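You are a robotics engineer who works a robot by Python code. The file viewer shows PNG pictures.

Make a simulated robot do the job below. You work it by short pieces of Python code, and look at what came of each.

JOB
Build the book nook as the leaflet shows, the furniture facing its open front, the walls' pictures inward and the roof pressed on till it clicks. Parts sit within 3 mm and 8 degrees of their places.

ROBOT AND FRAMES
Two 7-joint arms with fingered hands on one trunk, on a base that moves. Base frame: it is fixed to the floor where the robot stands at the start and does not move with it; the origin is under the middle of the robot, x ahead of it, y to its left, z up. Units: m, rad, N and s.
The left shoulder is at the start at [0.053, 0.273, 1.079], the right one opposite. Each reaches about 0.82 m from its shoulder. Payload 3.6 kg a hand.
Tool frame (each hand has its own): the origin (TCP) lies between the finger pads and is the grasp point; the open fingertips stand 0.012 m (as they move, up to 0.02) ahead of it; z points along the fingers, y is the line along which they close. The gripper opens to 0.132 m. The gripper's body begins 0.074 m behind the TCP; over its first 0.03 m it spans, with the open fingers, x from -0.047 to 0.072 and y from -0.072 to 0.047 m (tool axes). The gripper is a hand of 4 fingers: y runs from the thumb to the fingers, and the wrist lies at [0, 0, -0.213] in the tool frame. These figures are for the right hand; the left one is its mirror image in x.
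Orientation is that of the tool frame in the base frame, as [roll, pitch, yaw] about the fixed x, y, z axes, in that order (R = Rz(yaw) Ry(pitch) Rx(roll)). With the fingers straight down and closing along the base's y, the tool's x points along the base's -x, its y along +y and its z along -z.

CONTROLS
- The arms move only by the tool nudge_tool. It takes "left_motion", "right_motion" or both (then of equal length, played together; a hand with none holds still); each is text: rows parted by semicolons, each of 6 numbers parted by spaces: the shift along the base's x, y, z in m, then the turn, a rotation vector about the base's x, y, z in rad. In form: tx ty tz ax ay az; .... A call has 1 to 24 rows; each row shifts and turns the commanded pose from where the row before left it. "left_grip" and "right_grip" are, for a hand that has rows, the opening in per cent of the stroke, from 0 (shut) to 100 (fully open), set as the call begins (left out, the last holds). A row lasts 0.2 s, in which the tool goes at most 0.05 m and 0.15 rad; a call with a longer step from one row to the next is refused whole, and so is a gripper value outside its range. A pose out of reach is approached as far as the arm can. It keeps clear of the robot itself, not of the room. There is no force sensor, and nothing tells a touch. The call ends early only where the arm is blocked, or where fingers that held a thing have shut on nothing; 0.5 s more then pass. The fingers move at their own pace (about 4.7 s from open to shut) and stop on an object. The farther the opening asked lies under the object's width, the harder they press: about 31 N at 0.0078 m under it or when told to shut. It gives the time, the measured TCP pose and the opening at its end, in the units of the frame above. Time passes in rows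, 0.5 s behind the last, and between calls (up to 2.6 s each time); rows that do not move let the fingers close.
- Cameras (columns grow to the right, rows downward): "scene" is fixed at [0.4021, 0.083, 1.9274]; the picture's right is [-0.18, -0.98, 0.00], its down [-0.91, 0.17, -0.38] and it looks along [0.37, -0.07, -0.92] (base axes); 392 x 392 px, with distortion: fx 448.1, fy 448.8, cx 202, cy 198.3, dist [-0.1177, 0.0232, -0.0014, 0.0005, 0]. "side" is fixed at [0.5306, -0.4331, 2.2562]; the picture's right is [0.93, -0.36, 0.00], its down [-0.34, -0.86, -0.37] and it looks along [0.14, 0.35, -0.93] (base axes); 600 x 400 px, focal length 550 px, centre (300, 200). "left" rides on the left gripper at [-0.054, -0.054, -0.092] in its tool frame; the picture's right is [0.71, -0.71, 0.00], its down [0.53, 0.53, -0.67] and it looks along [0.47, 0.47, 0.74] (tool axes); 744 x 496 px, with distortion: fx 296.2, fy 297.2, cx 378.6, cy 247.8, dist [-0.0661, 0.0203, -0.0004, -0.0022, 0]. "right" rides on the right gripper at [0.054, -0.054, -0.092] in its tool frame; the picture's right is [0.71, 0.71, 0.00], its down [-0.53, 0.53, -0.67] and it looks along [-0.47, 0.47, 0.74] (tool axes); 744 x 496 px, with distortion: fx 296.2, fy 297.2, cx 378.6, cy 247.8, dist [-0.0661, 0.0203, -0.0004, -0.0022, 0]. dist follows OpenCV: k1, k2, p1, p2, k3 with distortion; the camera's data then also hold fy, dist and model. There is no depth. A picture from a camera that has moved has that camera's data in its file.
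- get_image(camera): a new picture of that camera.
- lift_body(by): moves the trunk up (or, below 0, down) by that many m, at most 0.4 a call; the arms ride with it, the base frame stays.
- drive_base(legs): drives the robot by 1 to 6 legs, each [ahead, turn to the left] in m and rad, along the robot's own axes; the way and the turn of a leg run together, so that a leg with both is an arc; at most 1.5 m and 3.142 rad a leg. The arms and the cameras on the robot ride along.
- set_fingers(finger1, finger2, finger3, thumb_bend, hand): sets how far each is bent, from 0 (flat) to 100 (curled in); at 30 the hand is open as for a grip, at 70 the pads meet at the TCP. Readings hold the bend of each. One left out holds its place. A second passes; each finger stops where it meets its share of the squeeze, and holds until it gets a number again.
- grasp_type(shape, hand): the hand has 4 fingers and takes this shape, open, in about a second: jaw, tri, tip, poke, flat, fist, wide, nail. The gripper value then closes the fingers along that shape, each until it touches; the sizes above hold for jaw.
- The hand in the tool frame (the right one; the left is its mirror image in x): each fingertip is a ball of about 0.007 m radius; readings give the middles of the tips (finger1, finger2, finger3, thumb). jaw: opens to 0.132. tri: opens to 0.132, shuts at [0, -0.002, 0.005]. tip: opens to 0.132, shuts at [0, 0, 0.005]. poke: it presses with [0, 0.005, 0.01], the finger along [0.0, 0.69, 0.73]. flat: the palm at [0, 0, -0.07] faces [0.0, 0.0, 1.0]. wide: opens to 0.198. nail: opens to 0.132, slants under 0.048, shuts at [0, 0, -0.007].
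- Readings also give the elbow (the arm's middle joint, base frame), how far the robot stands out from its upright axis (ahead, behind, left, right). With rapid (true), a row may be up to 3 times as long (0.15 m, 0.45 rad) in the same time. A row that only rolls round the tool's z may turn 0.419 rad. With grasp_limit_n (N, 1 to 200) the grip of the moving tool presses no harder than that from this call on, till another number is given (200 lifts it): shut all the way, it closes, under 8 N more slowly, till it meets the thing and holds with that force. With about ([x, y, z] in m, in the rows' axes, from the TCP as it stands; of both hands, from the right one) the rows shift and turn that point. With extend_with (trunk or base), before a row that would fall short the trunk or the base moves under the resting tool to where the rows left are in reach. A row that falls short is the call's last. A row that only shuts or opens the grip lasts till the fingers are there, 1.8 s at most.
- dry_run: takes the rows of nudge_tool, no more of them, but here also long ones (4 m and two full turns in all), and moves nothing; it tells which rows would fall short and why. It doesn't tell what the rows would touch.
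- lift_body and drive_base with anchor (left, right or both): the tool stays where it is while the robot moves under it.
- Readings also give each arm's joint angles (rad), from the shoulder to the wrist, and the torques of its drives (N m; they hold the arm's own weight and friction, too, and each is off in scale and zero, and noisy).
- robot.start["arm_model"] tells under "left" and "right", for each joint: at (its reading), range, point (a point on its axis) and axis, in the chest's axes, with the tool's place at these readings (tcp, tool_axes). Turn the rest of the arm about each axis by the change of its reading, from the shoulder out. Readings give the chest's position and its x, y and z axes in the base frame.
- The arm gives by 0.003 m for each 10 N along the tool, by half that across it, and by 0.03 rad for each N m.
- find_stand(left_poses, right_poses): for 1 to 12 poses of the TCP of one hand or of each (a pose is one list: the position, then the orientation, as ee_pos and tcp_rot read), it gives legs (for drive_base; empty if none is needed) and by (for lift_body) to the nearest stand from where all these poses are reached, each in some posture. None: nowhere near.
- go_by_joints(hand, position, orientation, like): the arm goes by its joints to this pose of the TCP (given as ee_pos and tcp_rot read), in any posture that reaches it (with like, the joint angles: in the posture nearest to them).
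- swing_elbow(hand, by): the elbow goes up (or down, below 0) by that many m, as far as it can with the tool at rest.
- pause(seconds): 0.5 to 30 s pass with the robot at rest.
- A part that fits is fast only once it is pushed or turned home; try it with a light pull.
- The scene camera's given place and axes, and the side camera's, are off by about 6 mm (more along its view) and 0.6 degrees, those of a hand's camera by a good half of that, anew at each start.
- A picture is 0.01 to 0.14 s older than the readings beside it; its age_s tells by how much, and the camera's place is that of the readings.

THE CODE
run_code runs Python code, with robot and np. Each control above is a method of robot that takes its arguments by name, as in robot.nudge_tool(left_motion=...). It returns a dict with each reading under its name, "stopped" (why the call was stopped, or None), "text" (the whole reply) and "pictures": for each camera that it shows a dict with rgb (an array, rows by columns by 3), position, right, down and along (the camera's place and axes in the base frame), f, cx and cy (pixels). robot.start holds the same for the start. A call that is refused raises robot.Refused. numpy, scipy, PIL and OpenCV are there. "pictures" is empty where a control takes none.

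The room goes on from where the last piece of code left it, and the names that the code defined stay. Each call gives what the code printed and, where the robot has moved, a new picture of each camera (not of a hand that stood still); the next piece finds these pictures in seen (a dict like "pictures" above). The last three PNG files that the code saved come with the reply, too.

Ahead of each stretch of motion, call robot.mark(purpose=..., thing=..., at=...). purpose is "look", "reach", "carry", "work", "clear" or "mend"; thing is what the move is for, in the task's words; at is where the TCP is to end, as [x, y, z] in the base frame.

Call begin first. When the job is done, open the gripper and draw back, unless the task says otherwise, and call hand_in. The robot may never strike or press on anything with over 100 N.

Request:
begin()

```text
The code runs in /workdir/runs/start0.
time: 0.0
left_ee_pos: [0.3984, 0.1294, 1.2219]
left_tcp_rot: [3.14, 0.0, 3.141]
left_width: 0.132
left_shape: jaw
left_bend: [30.0, 30.0, 30.0, 30.0]
left_fingertips: [[-0.073, -0.0004, 0.0051], [0.0009, 0.0731, 0.0054], [0.0723, -0.0001, 0.0048], [0.0005, -0.074, 0.0038]]
left_joint angles: [2.347, 0.853, -1.333, 1.279, -0.88, 2.011, -0.457]
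left_joint torques: [10.72, 3.04, 3.99, -2.27, 0.02, 0.02, -0.1]
left_elbow: [0.265, 0.3503, 1.3011]
right_ee_pos: [0.3962, -0.134, 1.1291]
right_tcp_rot: [3.139, -0.001, -3.141]
right_width: 0.1317
right_shape: jaw
right_bend: [30.0, 30.0, 30.0, 30.0]
right_fingertips: [[0.0721, 0.0002, 0.0049], [0.0003, 0.0712, 0.005], [-0.0719, 0.0006, 0.0044], [0.0002, -0.0726, 0.0048]]
right_joint angles: [2.29, 0.974, -1.482, 1.63, -0.867, 1.726, 2.74]
right_joint torques: [11.04, 0.78, 5.29, -2.51, 0.1, 0.1, -0.14]
right_elbow: [0.2634, -0.3851, 1.2819]
trunk travel left (down, up): [-0.325, 0.35]
robot x, y, heading: [0.0004, 0.0009, 0.003]
stands out: [0.479, 0.253, 0.412, 0.452]
chest position: [0.0176, -0.0016, 1.0493]
chest axes: [[0.9969, -0.0001, -0.0786], [0.0001, 1.0, 0.0], [0.0786, 0.0, 0.9969]]
at 0 s; pictures: scene, right, left, side
```

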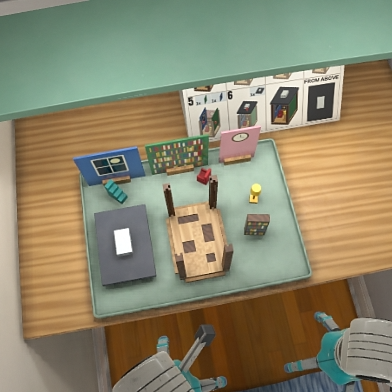

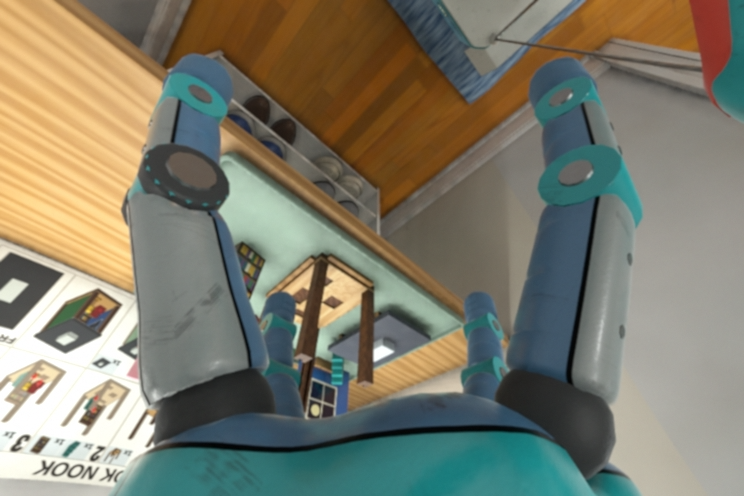

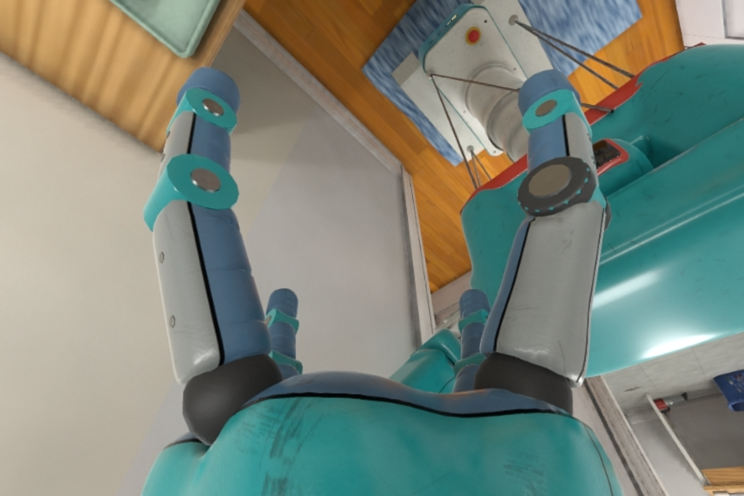

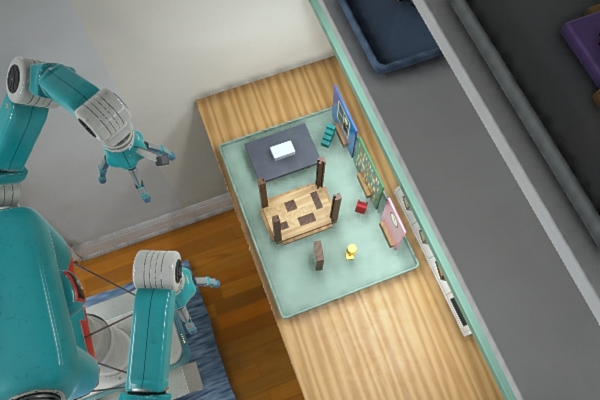

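```python
from PIL import Image
import cv2, os
S=robot.start
print(S.keys())
for k,p in S['pictures'].items():
    print(k,{kk:(vv if kk!='rgb' else vv.shape) for kk,vv in p.items()})
print(S['arm_model'])
def up(rgb,box,s,name):
    im=Image.fromarray(rgb).crop(box); im=im.resize((im.width*s,im.height*s),Image.LANCZOS); im.save(name)
P0=S['pictures']
up(P0['scene']['rgb'],(60,110,330,330),5,'a.png')
up(P0['scene']['rgb'],(170,55,350,150),8,'b.png')
up(P0['side']['rgb'],(210,70,480,340),5,'c.png')
```

```text
dict_keys(['stopped', 'text', 'time', 'left_ee_pos', 'left_tcp_rot', 'left_width', 'left_shape', 'left_bend', 'left_fingertips', 'left_joint angles', 'left_joint torques', 'left_elbow', 'right_ee_pos', 'right_tcp_rot', 'right_width', 'right_shape', 'right_bend', 'right_fingertips', 'right_joint angles', 'right_joint torques', 'right_elbow', 'trunk travel left (down, up)', 'robot x, y, heading', 'stands out', 'chest position', 'chest axes', 'pictures', 'arm_model'])
scene {'position': array([0.4021, 0.083 , 1.9274]), 'right': array([-0.1839, -0.9829,  0.    ]), 'down': array([-0.9088,  0.17  , -0.381 ]), 'along': array([ 0.3745, -0.0701, -0.9246]), 'f': 448.1, 'cx': 202.0, 'cy': 198.3, 'fy': 448.8, 'dist': array([-0.1177,  0.0232, -0.0014,  0.0005,  0.    ]), 'model': 'radial', 'age_s': 0.086, 'rgb': (392, 392, 3)}
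right {'position': array([ 0.3437, -0.1895,  1.2214]), 'right': array([-7.055e-01,  7.088e-01, -7.000e-04]), 'down': array([0.5264, 0.5246, 0.669 ]), 'along': array([ 0.4746,  0.4716, -0.7433]), 'f': 296.2, 'cx': 378.6, 'cy': 247.8, 'fy': 297.2, 'dist': array([-0.0661,  0.0203, -0.0004, -0.0022,  0.    ]), 'model': 'radial', 'age_s': 0.096, 'rgb': (496, 744, 3)}
left {'position': array([0.4535, 0.0754, 1.3131]), 'right': array([-0.7078, -0.7064, -0.0014]), 'down': array([-0.5257,  0.5254,  0.669 ]), 'along': array([-0.4718,  0.4742, -0.7432]), 'f': 296.2, 'cx': 378.6, 'cy': 247.8, 'fy': 297.2, 'dist': array([-0.0661,  0.0203, -0.0004, -0.0022,  0.    ]), 'model': 'radial', 'age_s': 0.093, 'rgb': (496, 744, 3)}
side {'position': array([ 0.5306, -0.4331,  2.2562]), 'right': array([ 0.9312, -0.3645,  0.    ]), 'down': array([-0.3384, -0.8647, -0.3712]), 'along': array([ 0.1353,  0.3457, -0.9285]), 'f': 549.5, 'cx': 300.0, 'cy': 200.0, 'age_s': 0.098, 'rgb': (400, 600, 3)}
{'left': {'at': [2.34817, 0.85382, -1.33291, 1.27933, -0.87877, 2.01114, -0.45763], 'range': [[-1.15192, 2.96706], [-0.40143, 2.56563], [-2.56563, 2.56563], [0.03491, 2.51327], [-2.86234, 2.86234], [-2.00713, 2.00713], [-3.00197, 3.00197]], 'point': [[0.0189, 0.2146, 0.0014], [0.0332, 0.2725, 0.0341], [0.0899, 0.303, 0.1021], [0.228, 0.3467, 0.2682], [0.2768, 0.2889, 0.3284], [0.3482, 0.13, 0.4178], [0.3525, 0.13, 0.3629]], 'axis': [[0.0003, -0.9553, -0.2955], [-0.7021, -0.2106, 0.6803], [-0.6055, -0.3262, -0.7259], [0.7706, -0.0124, -0.6372], [-0.3645, 0.8116, -0.4566], [0.8943, 0.4418, 0.0715], [-0.0797, -0.0002, 0.9968]], 'slides': [False, False, False, False, False, False, False], 'tcp': [0.3651, 0.13, 0.2056], 'tool_axes': [[-0.9968, 0.0, -0.0797], [0.0, 1.0, 0.0002], [0.0797, 0.0002, -0.9968]]}, 'right':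 {'at': [2.29022, 0.97372, -1.48126, 1.63101, -0.86725, 1.72631, 2.74104], 'range': [[-1.15192, 2.96706], [-0.40143, 2.56563], [-2.56563, 2.56563], [0.03491, 2.51327], [-2.86234, 2.86234], [-2.00713, 2.00713], [-3.00197, 3.00197]], 'point': [[0.0189, -0.2146, 0.0014], [0.034, -0.2728, 0.0333], [0.089, -0.3143, 0.0967], [0.2291, -0.3855, 0.2511], [0.2812, -0.313, 0.2882], [0.3541, -0.1349, 0.3244], [0.3585, -0.1349, 0.2696]], 'axis': [[-0.0003, -0.9553, 0.2955], [0.6597, -0.2223, -0.718], [0.5872, -0.4439, 0.6769], [-0.699, 0.1438, 0.7006], [0.3723, 0.9096, 0.1847], [-0.9178, 0.3903, -0.0724], [0.0787, 0.0, -0.9969]], 'slides': [False, False, False, False, False, False, False], 'tcp': [0.3709, -0.1349, 0.1122], 'tool_axes': [[-0.9969, 0.0004, -0.0787], [0.0004, 1.0, 0.0001], [0.0787, 0.0, -0.9969]]}}
at 0 s; pictures: a.png, b.png, c.png
```

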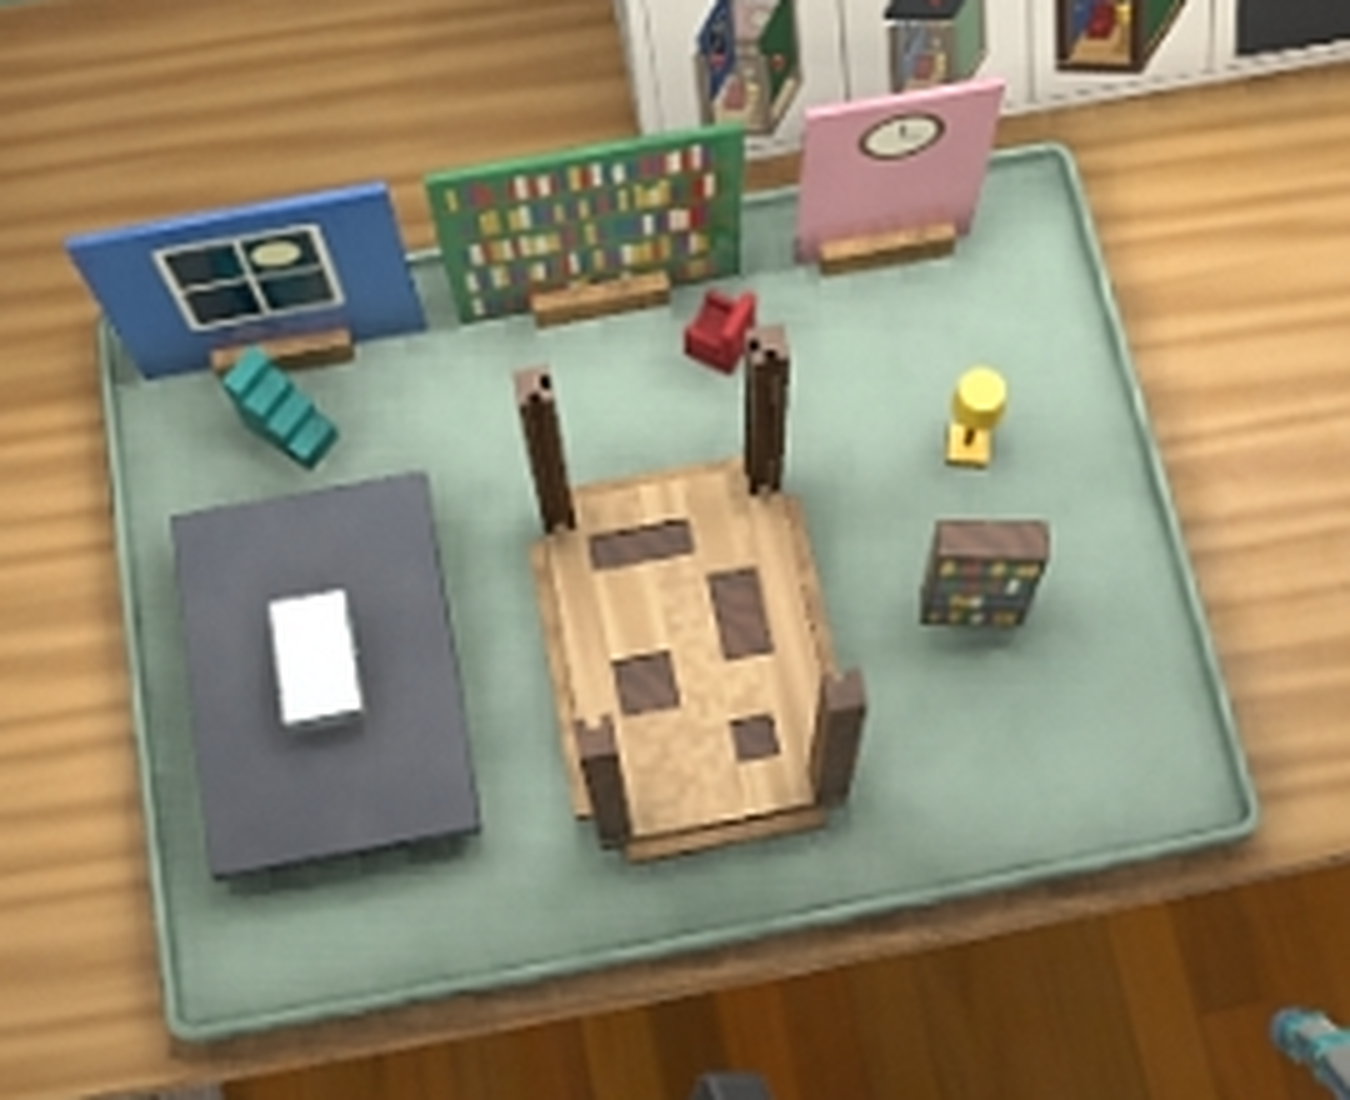

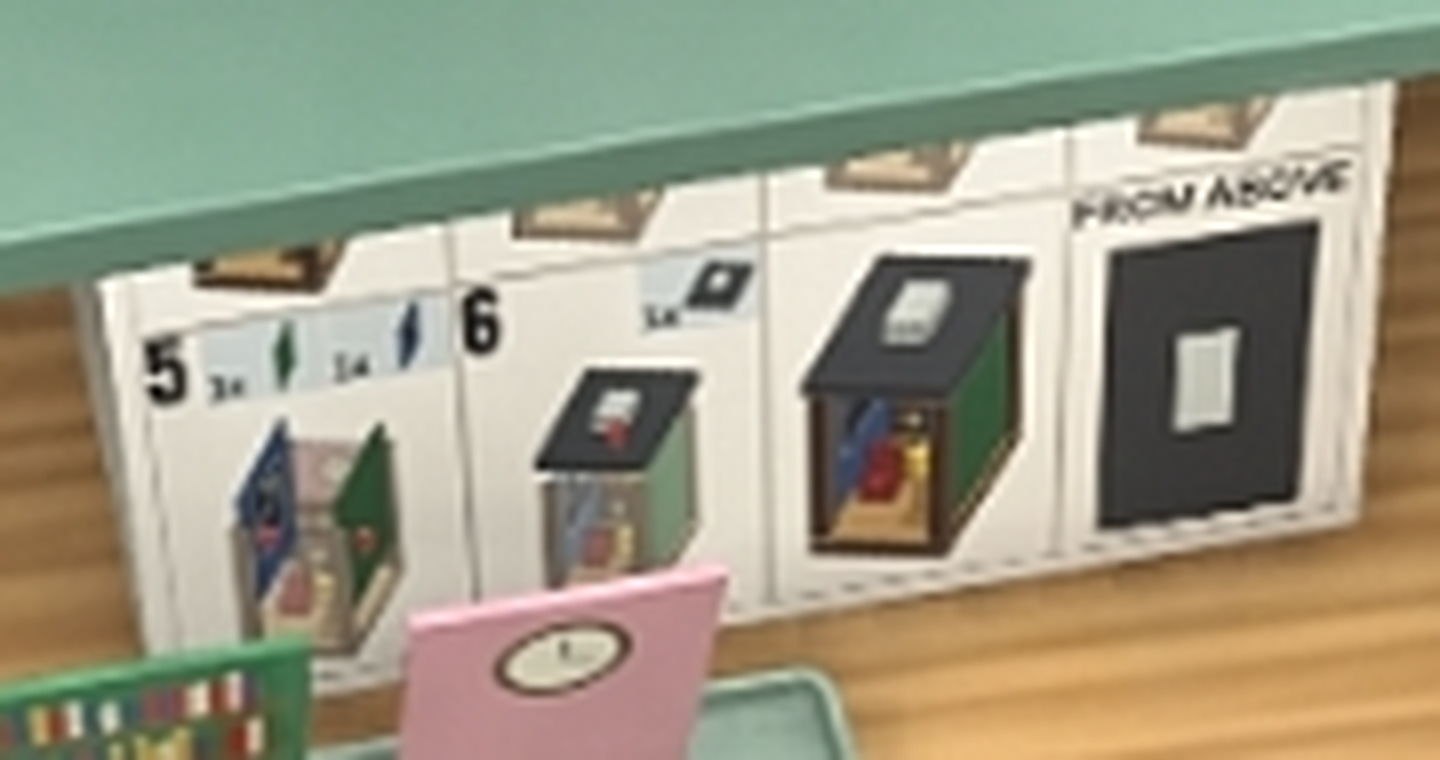

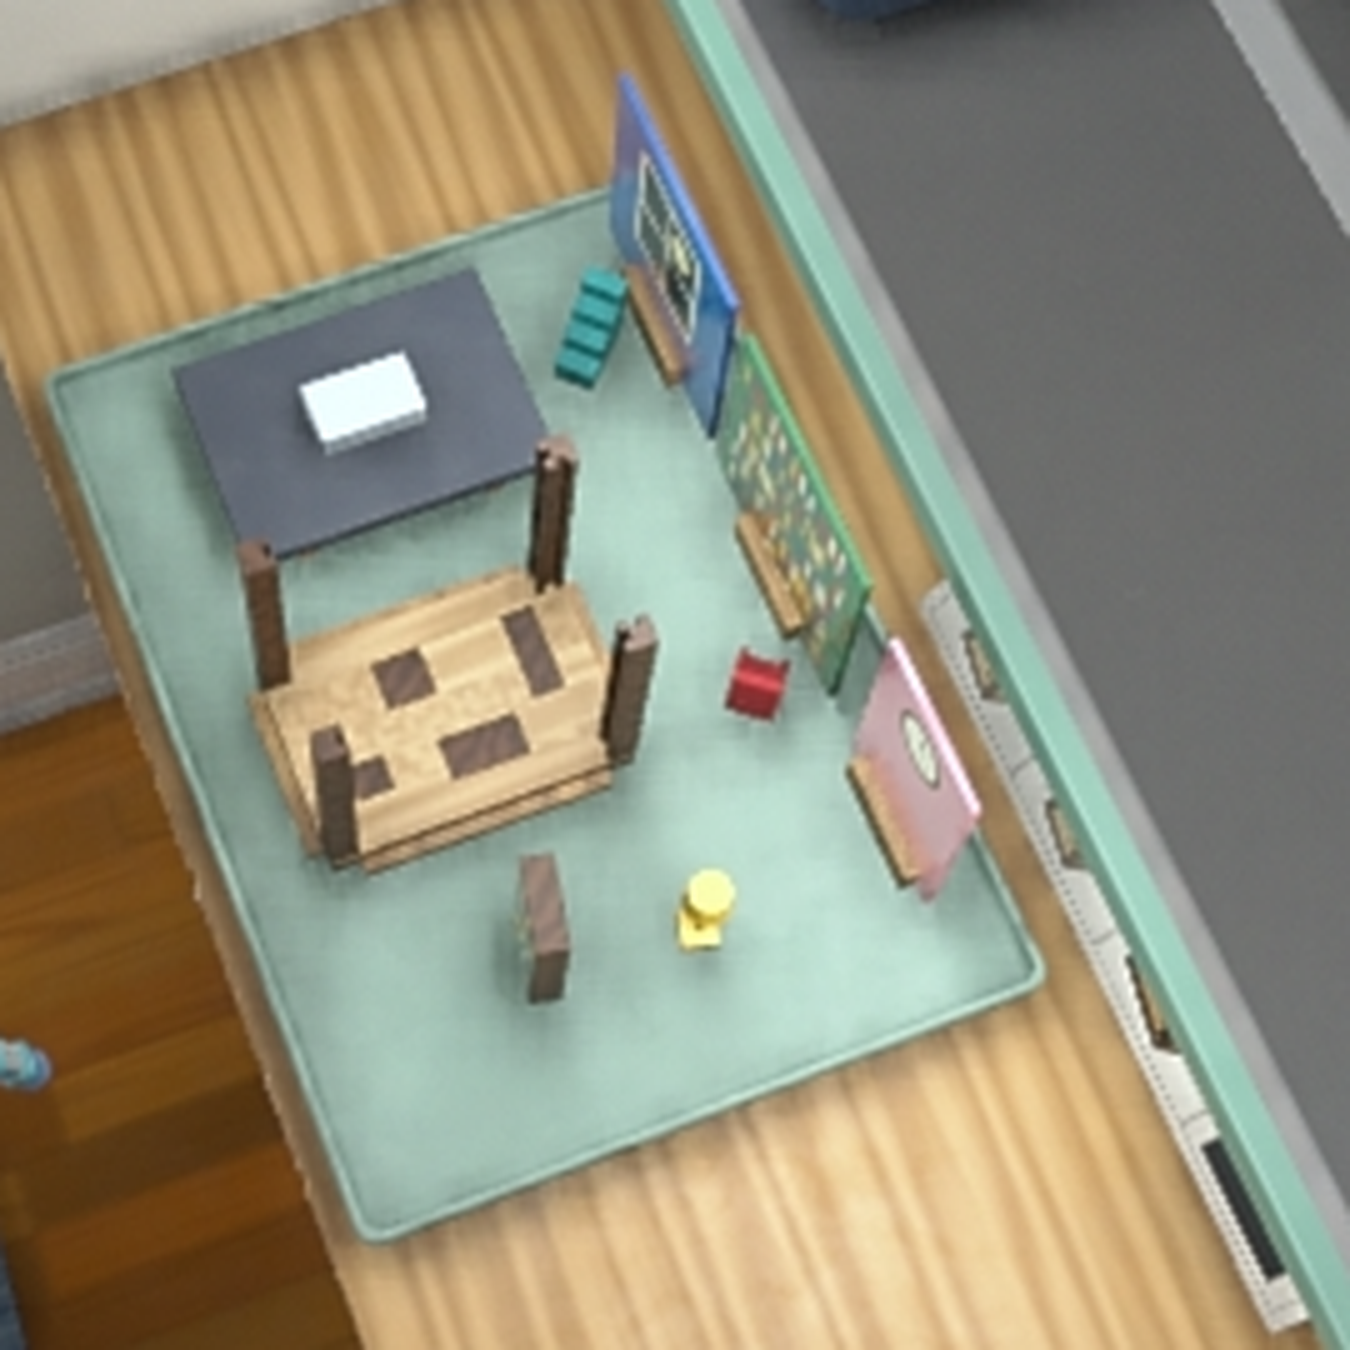

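```python
from scipy.spatial.transform import Rotation as Rot
from scipy.optimize import least_squares
np.set_printoptions(precision=4,suppress=True,linewidth=160)
def Kd(p):
    K=np.array([[p['f'],0,p['cx']],[0,p.get('fy',p['f']),p['cy']],[0,0,1.]])
    d=np.array(p.get('dist',np.zeros(5)),float)
    return K,d
def Rc(p):
    R=np.array([p['right'],p['down'],p['along']],float)
    u,s,vt=np.linalg.svd(R); return u@vt
def proj(p,X):
    X=np.atleast_2d(np.array(X,float)); K,d=Kd(p)
    Y=(X-p['position'])@Rc(p).T
    x=Y[:,0]/Y[:,2]; y=Y[:,1]/Y[:,2]; r2=x*x+y*y
    k=1+d[0]*r2+d[1]*r2**2+d[4]*r2**3
    xd=x*k+2*d[2]*x*y+d[3]*(r2+2*x*x); yd=y*k+d[2]*(r2+2*y*y)+2*d[3]*x*y
    o=np.stack([K[0,0]*xd+K[0,2],K[1,1]*yd+K[1,2]],1)
    o[Y[:,2]<=0.001]=-1e5
    return o
def ray(p,uv):
    K,d=Kd(p)
    n=cv2.undistortPointsIter(np.array([[uv]],float),K,d,None,None,(cv2.TERM_CRITERIA_COUNT|cv2.TERM_CRITERIA_EPS,50,1e-10))[0,0]
    v=Rc(p).T@np.array([n[0],n[1],1]); return v/np.linalg.norm(v)
def onz(p,uv,z):
    v=ray(p,uv); o=np.array(p['position']); return o+v*(z-o[2])/v[2]
def tri(*obs):
    A=np.zeros((3,3)); b=np.zeros(3)
    for p,uv in obs:
        v=ray(p,uv); M=np.eye(3)-np.outer(v,v); A+=M; b+=M@p['position']
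    X=np.linalg.solve(A,b)
    return X,[float(np.round(np.linalg.norm(proj(p,X)[0]-uv),2)) for p,uv in obs]
def virt(p,target,upv=(0,0,1),fov=40,size=(1200,900)):
    a=np.array(target,float)-p['position']; a/=np.linalg.norm(a)
    r=np.cross(a,upv); r/=np.linalg.norm(r); d=np.cross(a,r)
    f=size[0]/2/np.tan(np.radians(fov/2))
    u,v=np.meshgrid(np.arange(size[0]),np.arange(size[1]))
    X=p['position']+a+((u.ravel()-size[0]/2)/f)[:,None]*r+((v.ravel()-size[1]/2)/f)[:,None]*d
    m=proj(p,X).astype(np.float32).reshape(size[1],size[0],2)
    rgb=cv2.remap(p['rgb'],m[...,0],m[...,1],cv2.INTER_CUBIC)
    return dict(position=np.array(p['position']),right=r,down=d,along=a,f=f,cx=size[0]/2,cy=size[1]/2,rgb=rgb)
def sv(p,name): Image.fromarray(p['rgb'] if isinstance(p,dict) else p).save(name)
sc=lambda u,v:np.array([60+(u+.5)/5-.5,110+(v+.5)/5-.5])
sd=lambda u,v:np.array([210+(u+.5)/5-.5,70+(v+.5)/5-.5])
pts={'roofFL':((213,876),(172,372)),'roofBL':((171,517),(474,268)),'lampTop':((981,391),(712,890)),
'blueTL':((68,243),(624,73)),'blueTR':((387,184),(738,302)),'greenTL':((427,178),(749,338)),'greenTR':((745,124),(871,587)),
'pinkTL':((806,110),(893,640)),'pinkTR':((1004,81),(980,812)),'postBL':((533,383),(556,450)),'postBR':((767,343),(635,632)),
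'postFL':((596,735),(256,555)),'postFR':((843,690),(329,745)),'matFL':((175,1035),(48,378)),'matFR':((1255,828),(368,1243)),'matBR':((1065,146),(1043,978)),
'chairmark':((645,682),(405,677)),'stairmark':((641,543),(531,651)),'shelfmark':((741,613),(484,746)),'shelftop':((991,540),(544,903)),'roofwhite':((315,657),(363,398)),
'blueBR':((426,330),(713,434)),'greenBR':((741,275),(834,692)),'stairtop':((245,368),(605,283)),'stairlow':((315,440),(578,368)),'chair':((720,330),(758,685))}
for k,(a,b) in pts.items():
    print(k,*tri((P0['scene'],sc(*a)),(P0['side'],sd(*b))))
v=virt(P0['right'],P0['right']['position']+ray(P0['right'],(70,370)),fov=40); sv(v,'a.png')
v=virt(P0['right'],P0['right']['position']+ray(P0['right'],(330,330)),fov=50); sv(v,'b.png')
```

```text
roofFL [0.6413 0.2676 0.93  ] [0.4, 0.34]
roofBL [0.8185 0.2699 0.9261] [0.24, 0.21]
lampTop [ 0.7904 -0.1174  0.9741] [0.33, 0.31]
blueTL [0.9043 0.2805 1.053 ] [0.63, 0.54]
blueTR [0.9054 0.1363 1.0543] [0.35, 0.32]
greenTL [0.9043 0.1176 1.0529] [0.38, 0.34]
greenTR [ 0.9044 -0.0266  1.054 ] [0.42, 0.39]
pinkTL [ 0.9033 -0.0552  1.0568] [1.11, 1.06]
pinkTR [ 0.9051 -0.147   1.0529] [0.7, 0.69]
postBL [0.7878 0.0863 1.0735] [0.36, 0.32]
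postBR [ 0.7873 -0.0135  1.0729] [0.71, 0.64]
postFL [0.6347 0.0858 1.075 ] [0.1, 0.08]
postFR [ 0.6348 -0.0138  1.0713] [0.43, 0.37]
matFL [0.577  0.2955 0.9164] [0.92, 0.75]
matFR [ 0.577  -0.2053  0.9135] [0.5, 0.47]
matBR [ 0.9398 -0.2051  0.9158] [0.82, 0.85]
chairmark [0.6971 0.0595 0.9219] [0.01, 0.01]
stairmark [0.7643 0.0492 0.9226] [0.31, 0.28]
shelfmark [0.7217 0.0091 0.9221] [0.15, 0.14]
shelftop [ 0.7088 -0.1002  0.9995] [0.6, 0.55]
roofwhite [0.7297 0.2072 0.9464] [0.33, 0.28]
blueBR [0.9061 0.1371 0.9035] [0.69, 0.64]
greenBR [ 0.9051 -0.0255  0.9063] [0.44, 0.43]
stairtop [0.8759 0.2219 0.9532] [0.16, 0.14]
stairlow [0.8516 0.1981 0.9122] [0.25, 0.23]
chair [ 0.8692 -0.0093  0.9171] [0.59, 0.56]
at 0 s; pictures: a.png, b.png
```

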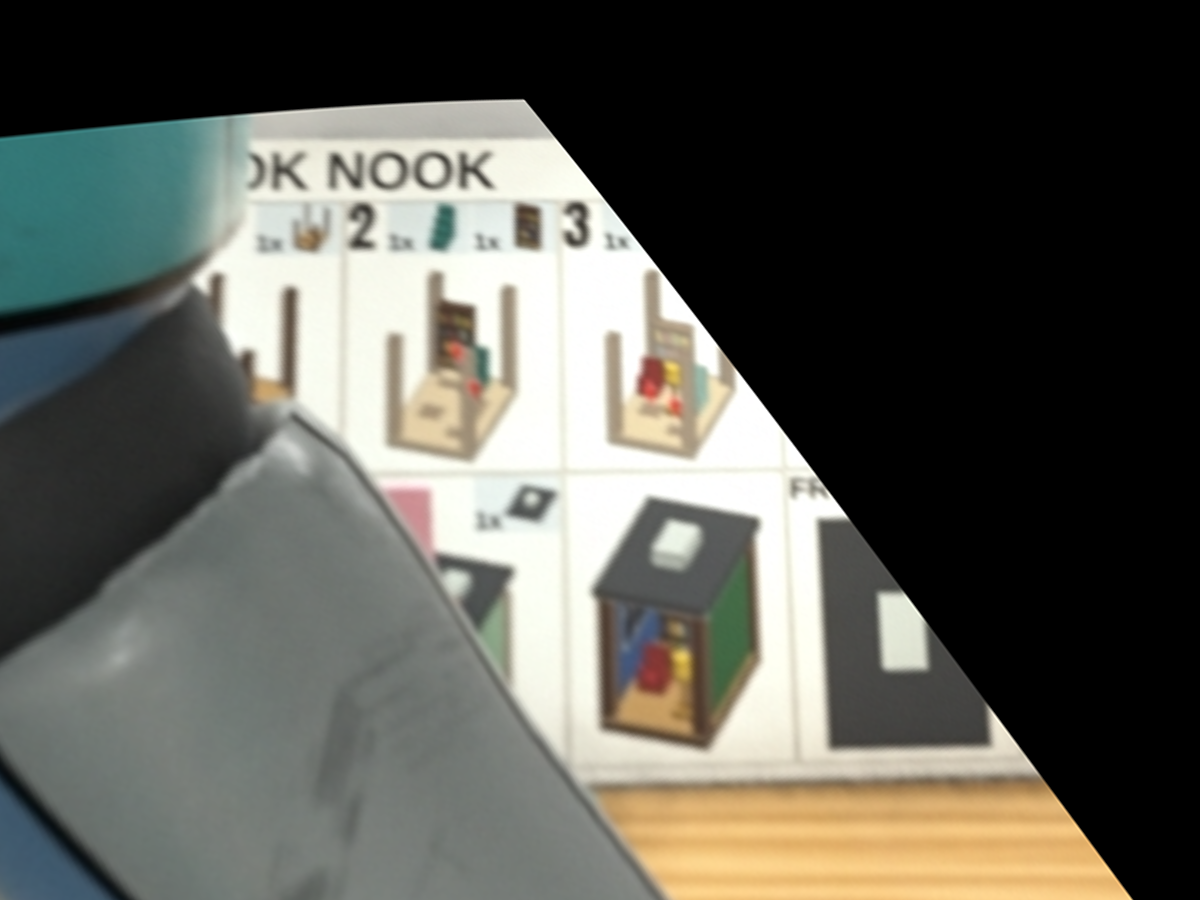

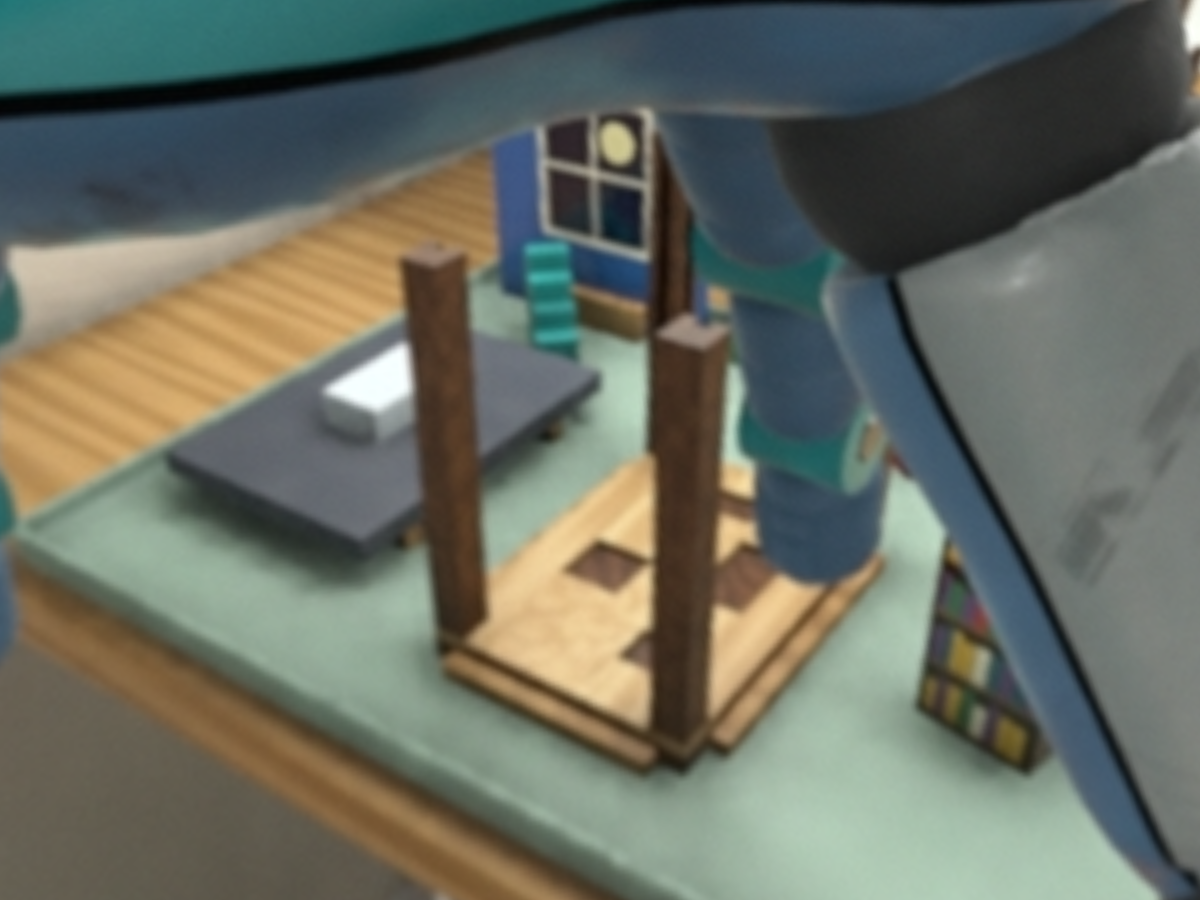

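```python
up(P0['scene']['rgb'],(0,0,392,392),3,'a.png')
up(P0['side']['rgb'],(0,0,600,400),2,'b.png')
up(P0['right']['rgb'],(0,0,744,496),2,'c.png')
def planeof(p,a,b):
    n=np.cross(ray(p,a),ray(p,b)); n/=np.linalg.norm(n); return n,n@p['position']
def line2(pa,pb,ys=(-0.2,0.3)):
    for y in ys:
        print(np.linalg.solve(np.array([pa[0],pb[0],[0,1,0]]),[pa[1],pb[1],y]))
line2(planeof(P0['scene'],(0,121),(391,57)),planeof(P0['side'],(308,0),(499,399)))
line2(planeof(P0['scene'],(24,338),(391,270)),planeof(P0['side'],(196,100),(303,399)))
```

```text
[ 0.8402 -0.2     1.3302]
[0.8584 0.3    1.2976]
[ 0.5557 -0.2     0.8932]
[0.5618 0.3    0.8616]
at 0 s; pictures: a.png, b.png, c.png
```

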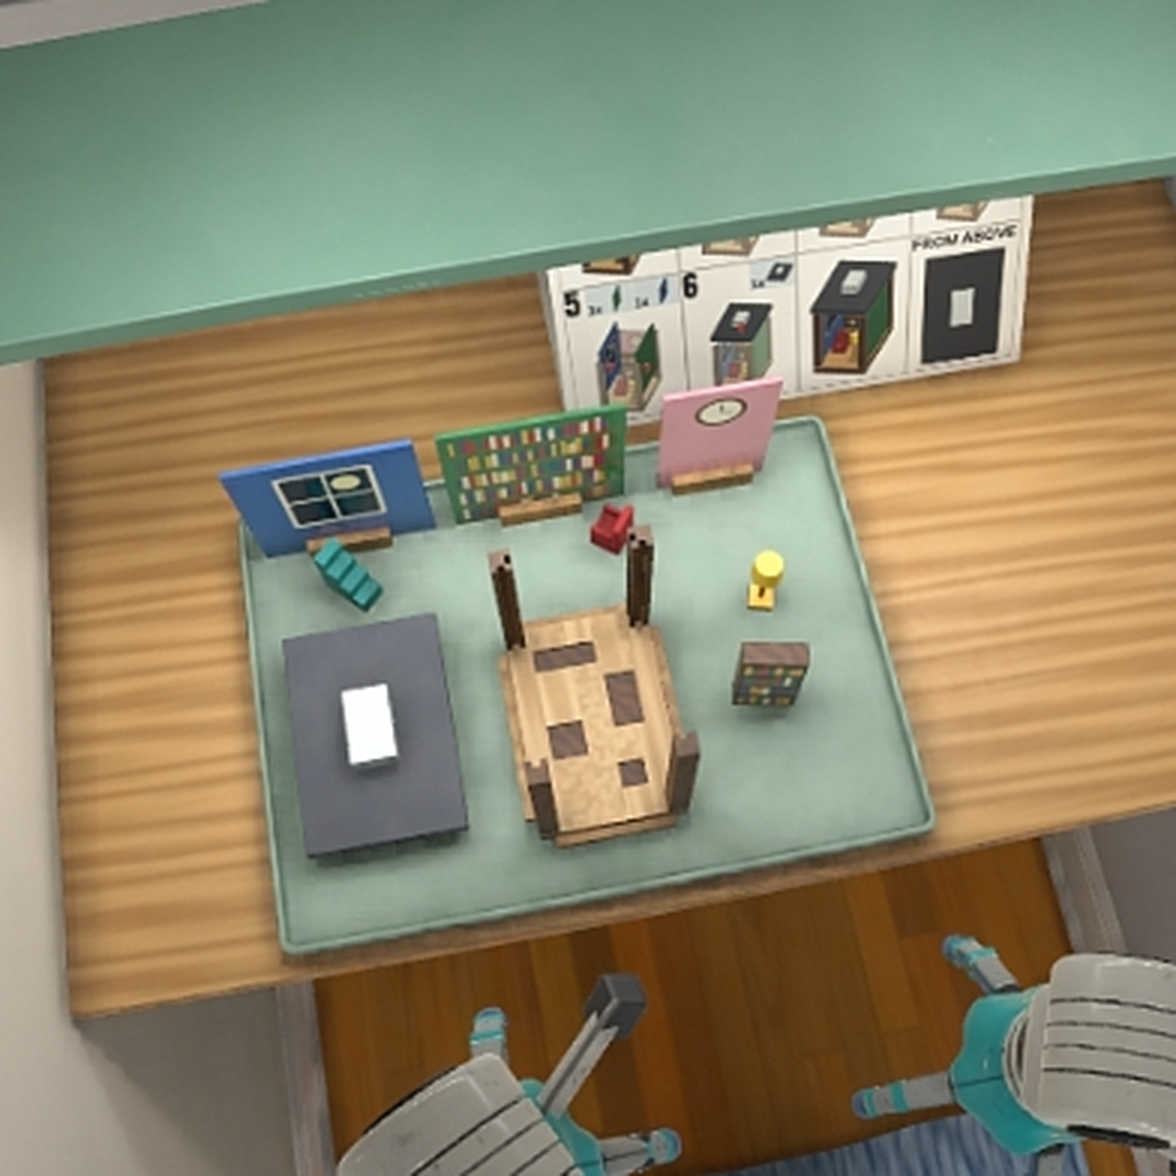

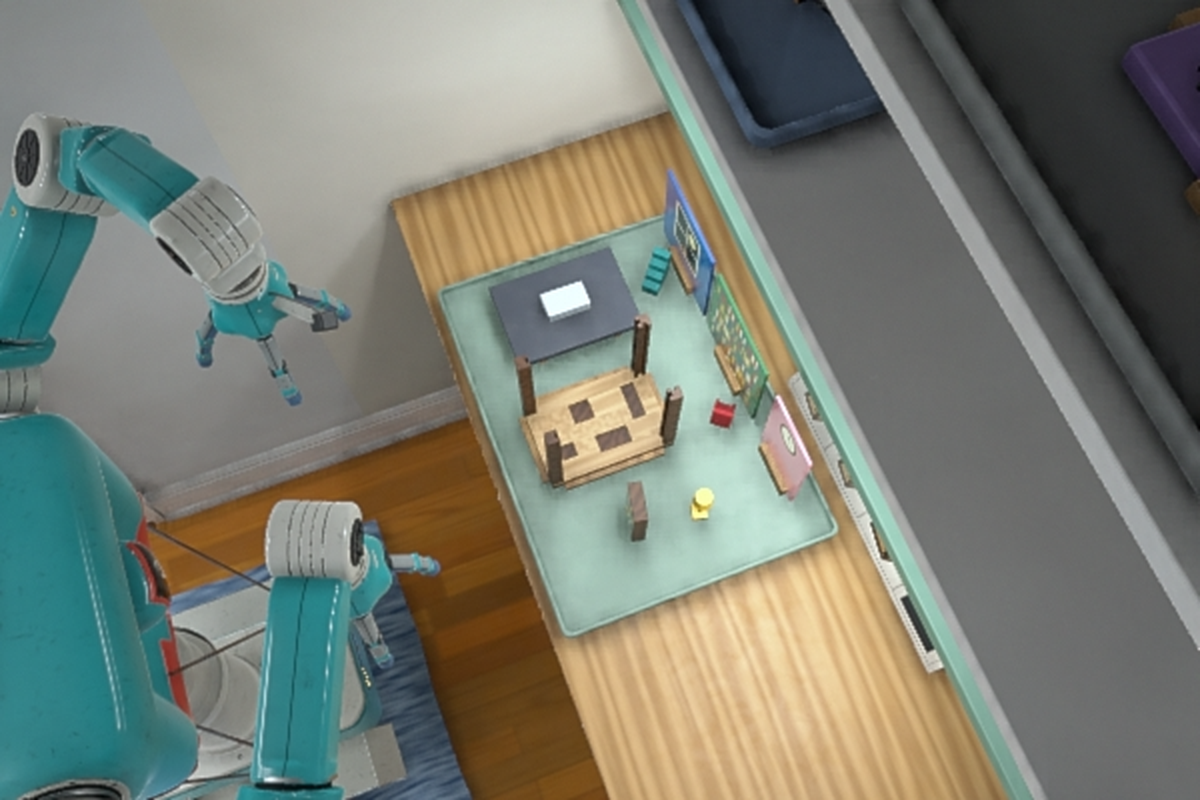

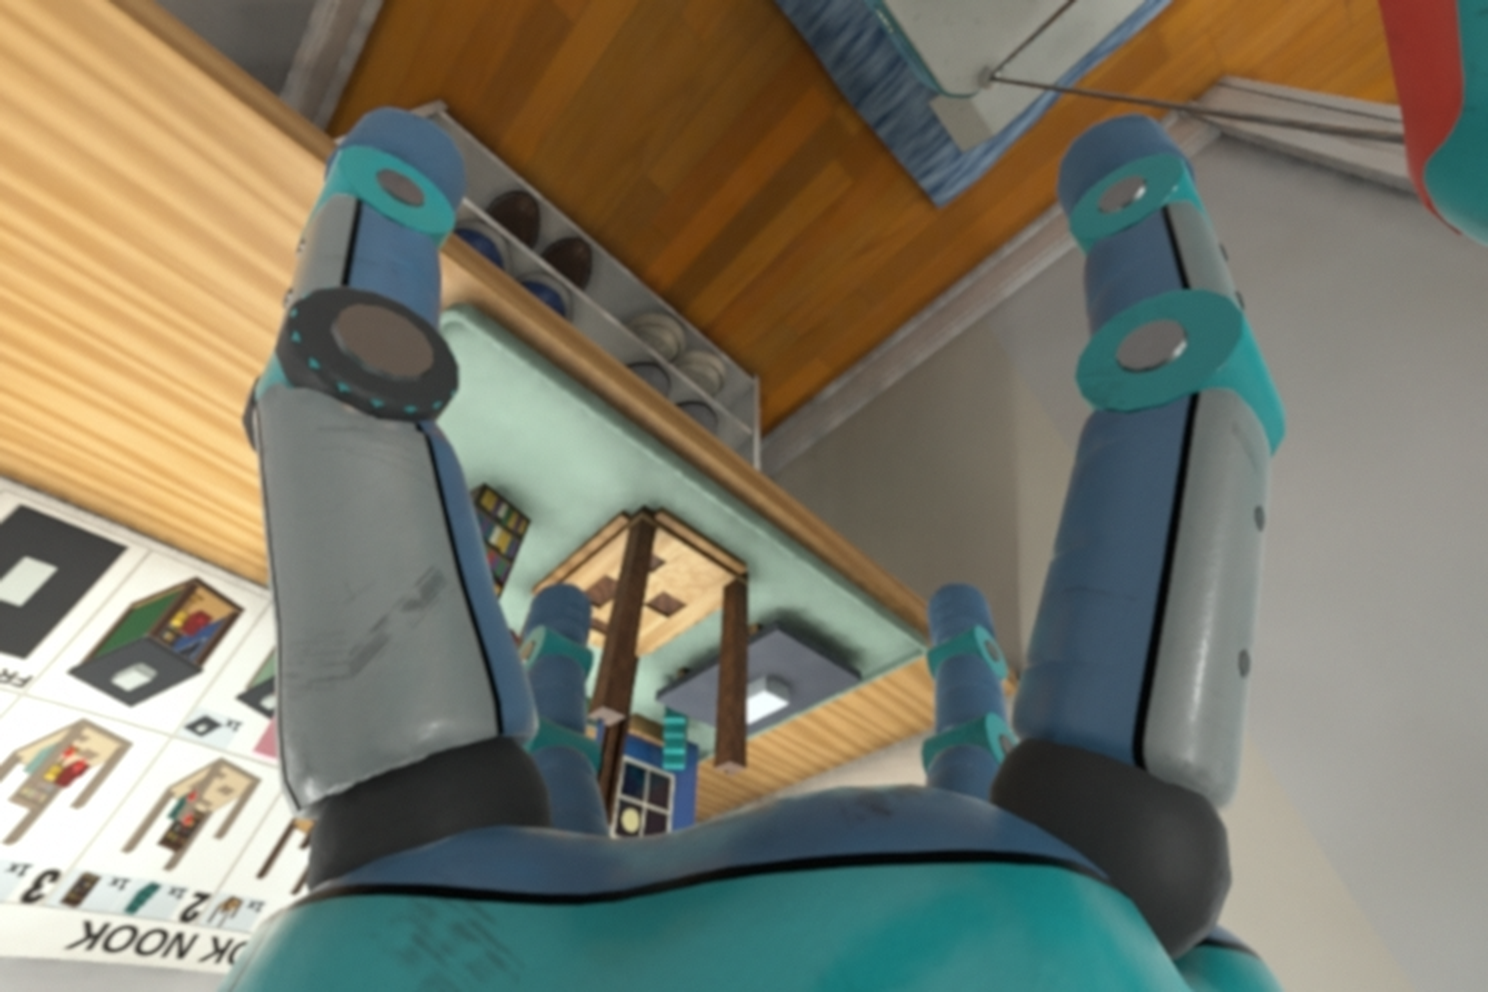

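```python
def ang(p,uv):
    v=ray(p,uv); return v[0]/-v[2]
s3=lambda u,v:((u+.5)/3-.5,(v+.5)/3-.5); s2=lambda u,v:((u+.5)/2-.5,(v+.5)/2-.5)
for n,l in {'occl':[(0,364),(545,270),(1030,196),(1170,176)],'band':[(0,345),(545,247),(1170,152)],'top':[(0,48),(260,0)],'table':[(72,1016),(1170,807)],'leafbot':[(1020,360),(810,390)]}.items():
    print('scene',n,[round(ang(P0['scene'],s3(*a)),4) for a in l])
for n,l in {'occl':[(617,0),(795,370),(1000,797)],'gg':[(637,0),(815,370),(1027,797)],'gl':[(822,0),(1199,595)],'ld':[(845,0),(1199,555)],'table':[(393,203),(610,797)],'leafbot':[(930,672),(790,380)]}.items():
    print('side',n,[round(ang(P0['side'],s2(*a)),4) for a in l])
up(P0['side']['rgb'],(290,0,600,250),4,'a.png')
up(P0['scene']['rgb'],(0,0,200,140),6,'b.png')
print(onz(P0['scene'],s3(72,1016),0.905),onz(P0['scene'],s3(1170,200),0.905),onz(P0['scene'],s3(1020,360),0.905))
print(onz(P0['scene'],s3(315,990),0),onz(P0['scene'],s3(1045,840),0))
for a in [(445,103),(757,378),(760,470)]: print([onz(P0['right'],s2(*a),z) for z in (0,0.3)])
```

```text
scene occl [np.float64(0.7239), np.float64(0.7266), np.float64(0.7303), np.float64(0.732)]
scene band [np.float64(0.7443), np.float64(0.7517), np.float64(0.76)]
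scene top [np.float64(1.1106), np.float64(1.1157)]
scene table [np.float64(0.1498), np.float64(0.1516)]
scene leafbot [np.float64(0.5584), np.float64(0.5614)]
side occl [np.float64(0.3437), np.float64(0.3371), np.float64(0.331)]
side gg [np.float64(0.365), np.float64(0.3555), np.float64(0.3526)]
side gl [np.float64(0.5626), np.float64(0.5859)]
side ld [np.float64(0.5872), np.float64(0.6065)]
side table [np.float64(0.0236), np.float64(0.02)]
side leafbot [np.float64(0.3243), np.float64(0.3279)]
[0.5552 0.4626 0.905 ] [ 1.1224 -0.6063  0.905 ] [ 0.973  -0.4019  0.905 ]
[0.6702 0.4502 0.    ] [ 0.6846 -0.6228  0.    ]
[array([ 0.8505, -0.4689,  0.    ]), array([ 0.7261, -0.4003,  0.3   ])]
[array([ 0.86 ,  0.321, -0.   ]), array([0.7332, 0.1956, 0.3   ])]
[array([1.053, 0.524, 0.   ]), array([0.8788, 0.3487, 0.3   ])]
at 0 s; pictures: a.png, b.png
```

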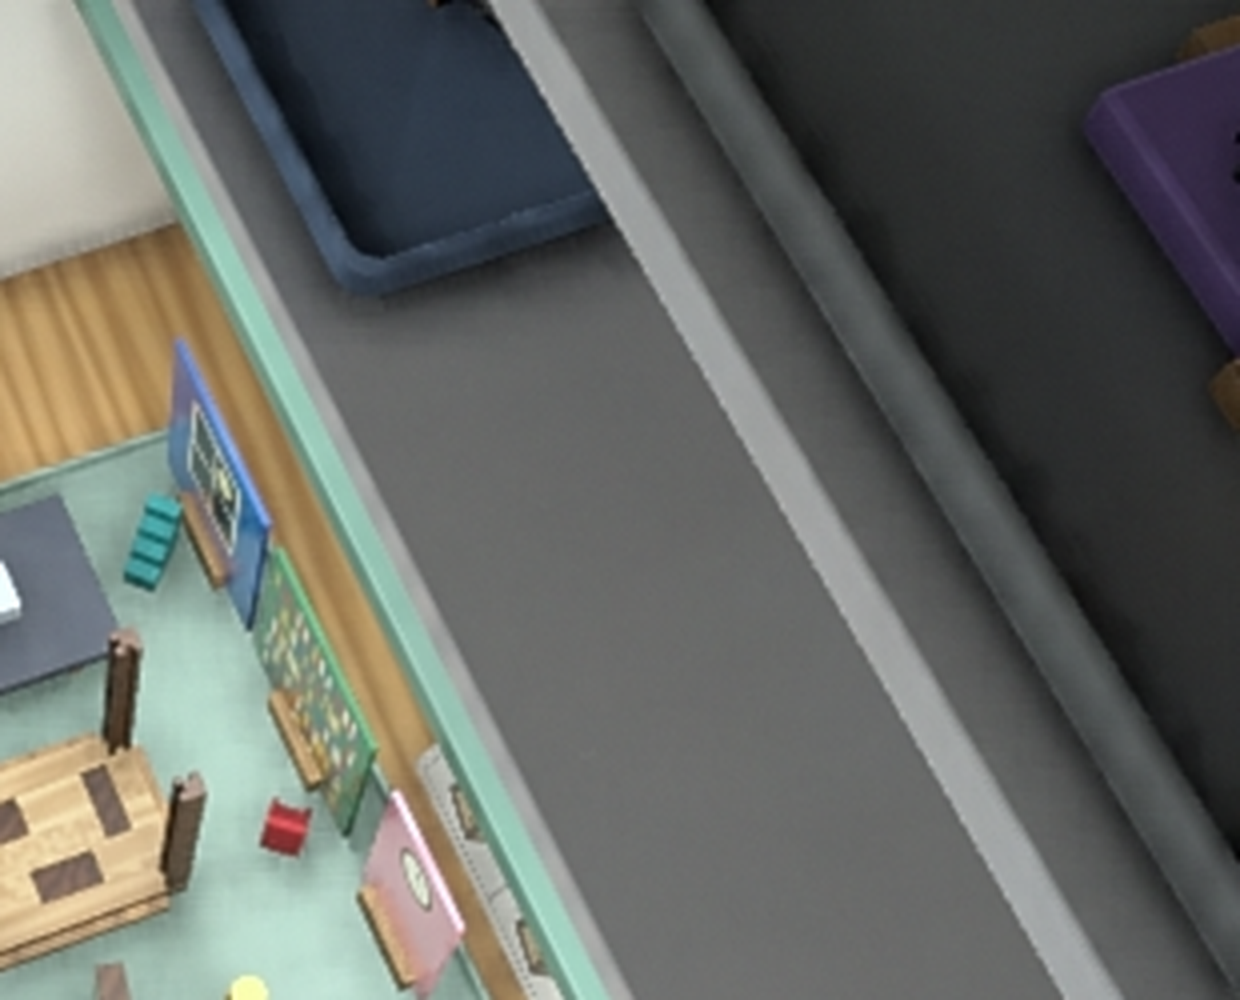

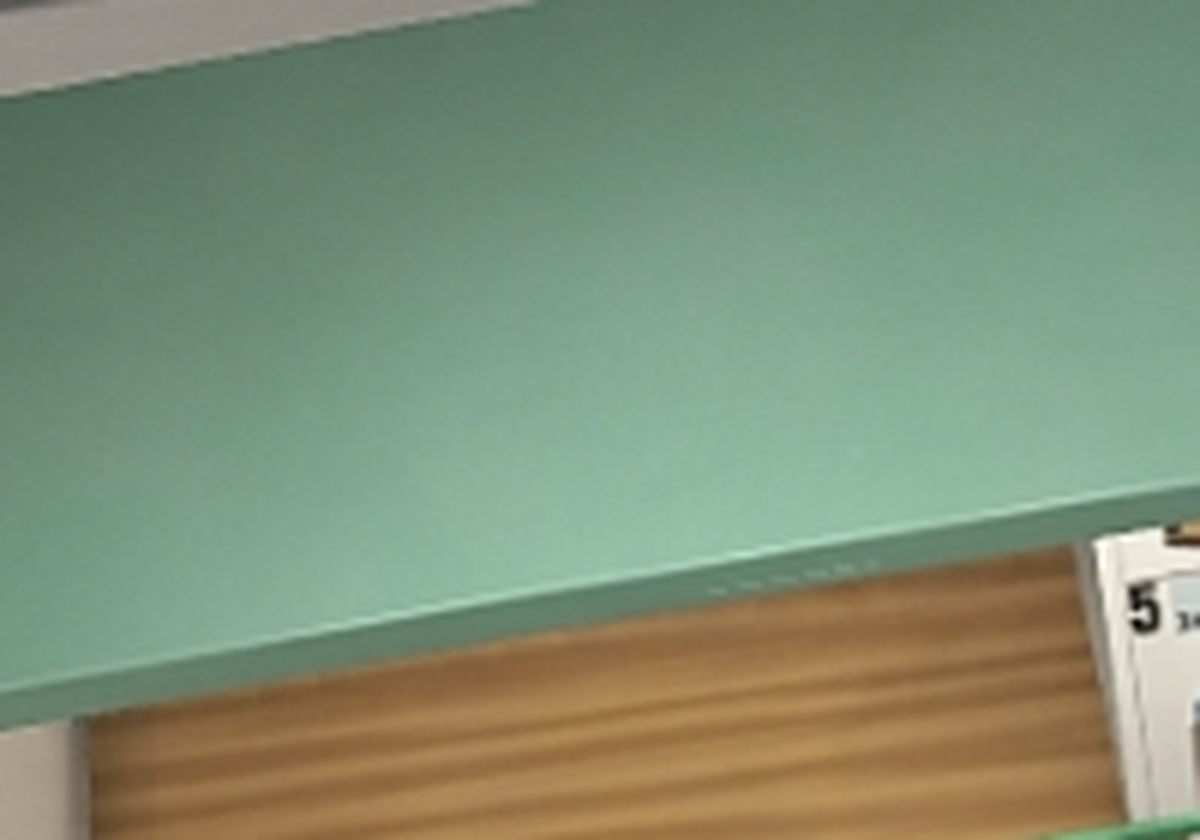

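```python
def Rt(r,h): return Rot.from_euler('xyz',r[h+'_tcp_rot']).as_matrix()
def Pt(r,h): return np.array(r[h+'_ee_pos'],float)
def drawpoly(v,X,col=(255,0,0),closed=True,img=None,th=1):
    img=v['rgb'] if img is None else img
    q=proj(v,X)
    if (q<-9e4).any() or (abs(q)>2e4).any(): return
    cv2.polylines(img,[np.round(q*16).astype(np.int32)],closed,col,th,cv2.LINE_AA,4)
def circ(r,z,n=40): t=np.linspace(0,2*np.pi,n); return np.stack([r*np.cos(t),r*np.sin(t),z+0*t],1)
L=lambda X,h='left',r=S:Pt(r,h)+np.atleast_2d(X)@Rt(r,h).T
v=virt(P0['side'],L([0,0,-0.12])[0],fov=22,size=(1100,1100))
for z,r in [(-0.074,0.044),(-0.114,0.044),(0.005,0.073),(-0.213,0.002),(-0.158,0.035)]: drawpoly(v,L(circ(r,z)))
drawpoly(v,L(circ(0.002,0)+[-0.054,-0.054,-0.092]),(255,255,0))
sv(v,'a.png')
v=virt(P0['scene'],[0.42,0,1.26],upv=(1,0,0),fov=42,size=(1600,800))
for h,sx in (('left',-1),('right',1)):
    for z,r in [(-0.074,0.044),(-0.114,0.044),(0.005,0.073),(-0.213,0.002)]: drawpoly(v,L(circ(r,z),h))
    drawpoly(v,L(circ(0.002,0)+[sx*0.054,-0.054,-0.092],h),(255,255,0))
sv(v,'b.png')
up(P0['side']['rgb'],(0,40,260,400),4,'c.png')
print(robot.dry_run(left_motion="0.2 0 0 0 0 0; 0.2 0 -0.2 0 0 0"))
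print(robot.find_stand(left_poses=[[0.865,0.21,0.935,3.14,0,0.785],[0.905,0.208,1.01,3.14,0,0.785],[0.71,0.086,1.2,3.14,0,0.785]],right_poses=[[0.905,0.045,1.01,3.14,0,-2.35],[0.71,-0.014,1.2,3.14,0,-2.35],[0.869,-0.009,0.93,3.14,0,-2.35]]))
```

```text
{'stopped': None, 'text': 'left hand would fall short: row 1, 2 (row 1: joint 3, 6 at its end (1 is at the shoulder); short by 0.081 m and 0.0 rad; no clear posture reaches the last pose from here; it does with the base 0.3 m ahead and 0.0 to the left; with extend_with the robot looks for a place from which the rows are in reach)\nleft fingertips at the last pose, as now bent (base frame): [[0.87, 0.13, 1.019], [0.797, 0.203, 1.019], [0.724, 0.13, 1.019], [0.797, 0.057, 1.019]]', 'left hand would fall short': 'row 1, 2 (row 1: joint 3, 6 at its end (1 is at the shoulder); short by 0.081 m and 0.0 rad; no clear posture reaches the last pose from here; it does with the base 0.3 m ahead and 0.0 to the left; with extend_with the robot looks for a place from which the rows are in reach)', 'left fingertips at the last pose, as now bent (base frame)': [[0.87, 0.13, 1.019], [0.797, 0.203, 1.019], [0.724, 0.13, 1.019], [0.797, 0.057, 1.019]], 'pictures': {}}
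{'stopped': None, 'text': 'legs: [[0.0, 0.166], [0.4562, 0.0], [0.0, -0.166]]\nby: 0.1', 'legs': [[0.0, 0.166], [0.4562, 0.0], [0.0, -0.166]], 'by': 0.1, 'pictures': {}}
at 0 s; pictures: scene, side, a.png, b.png, c.png
```

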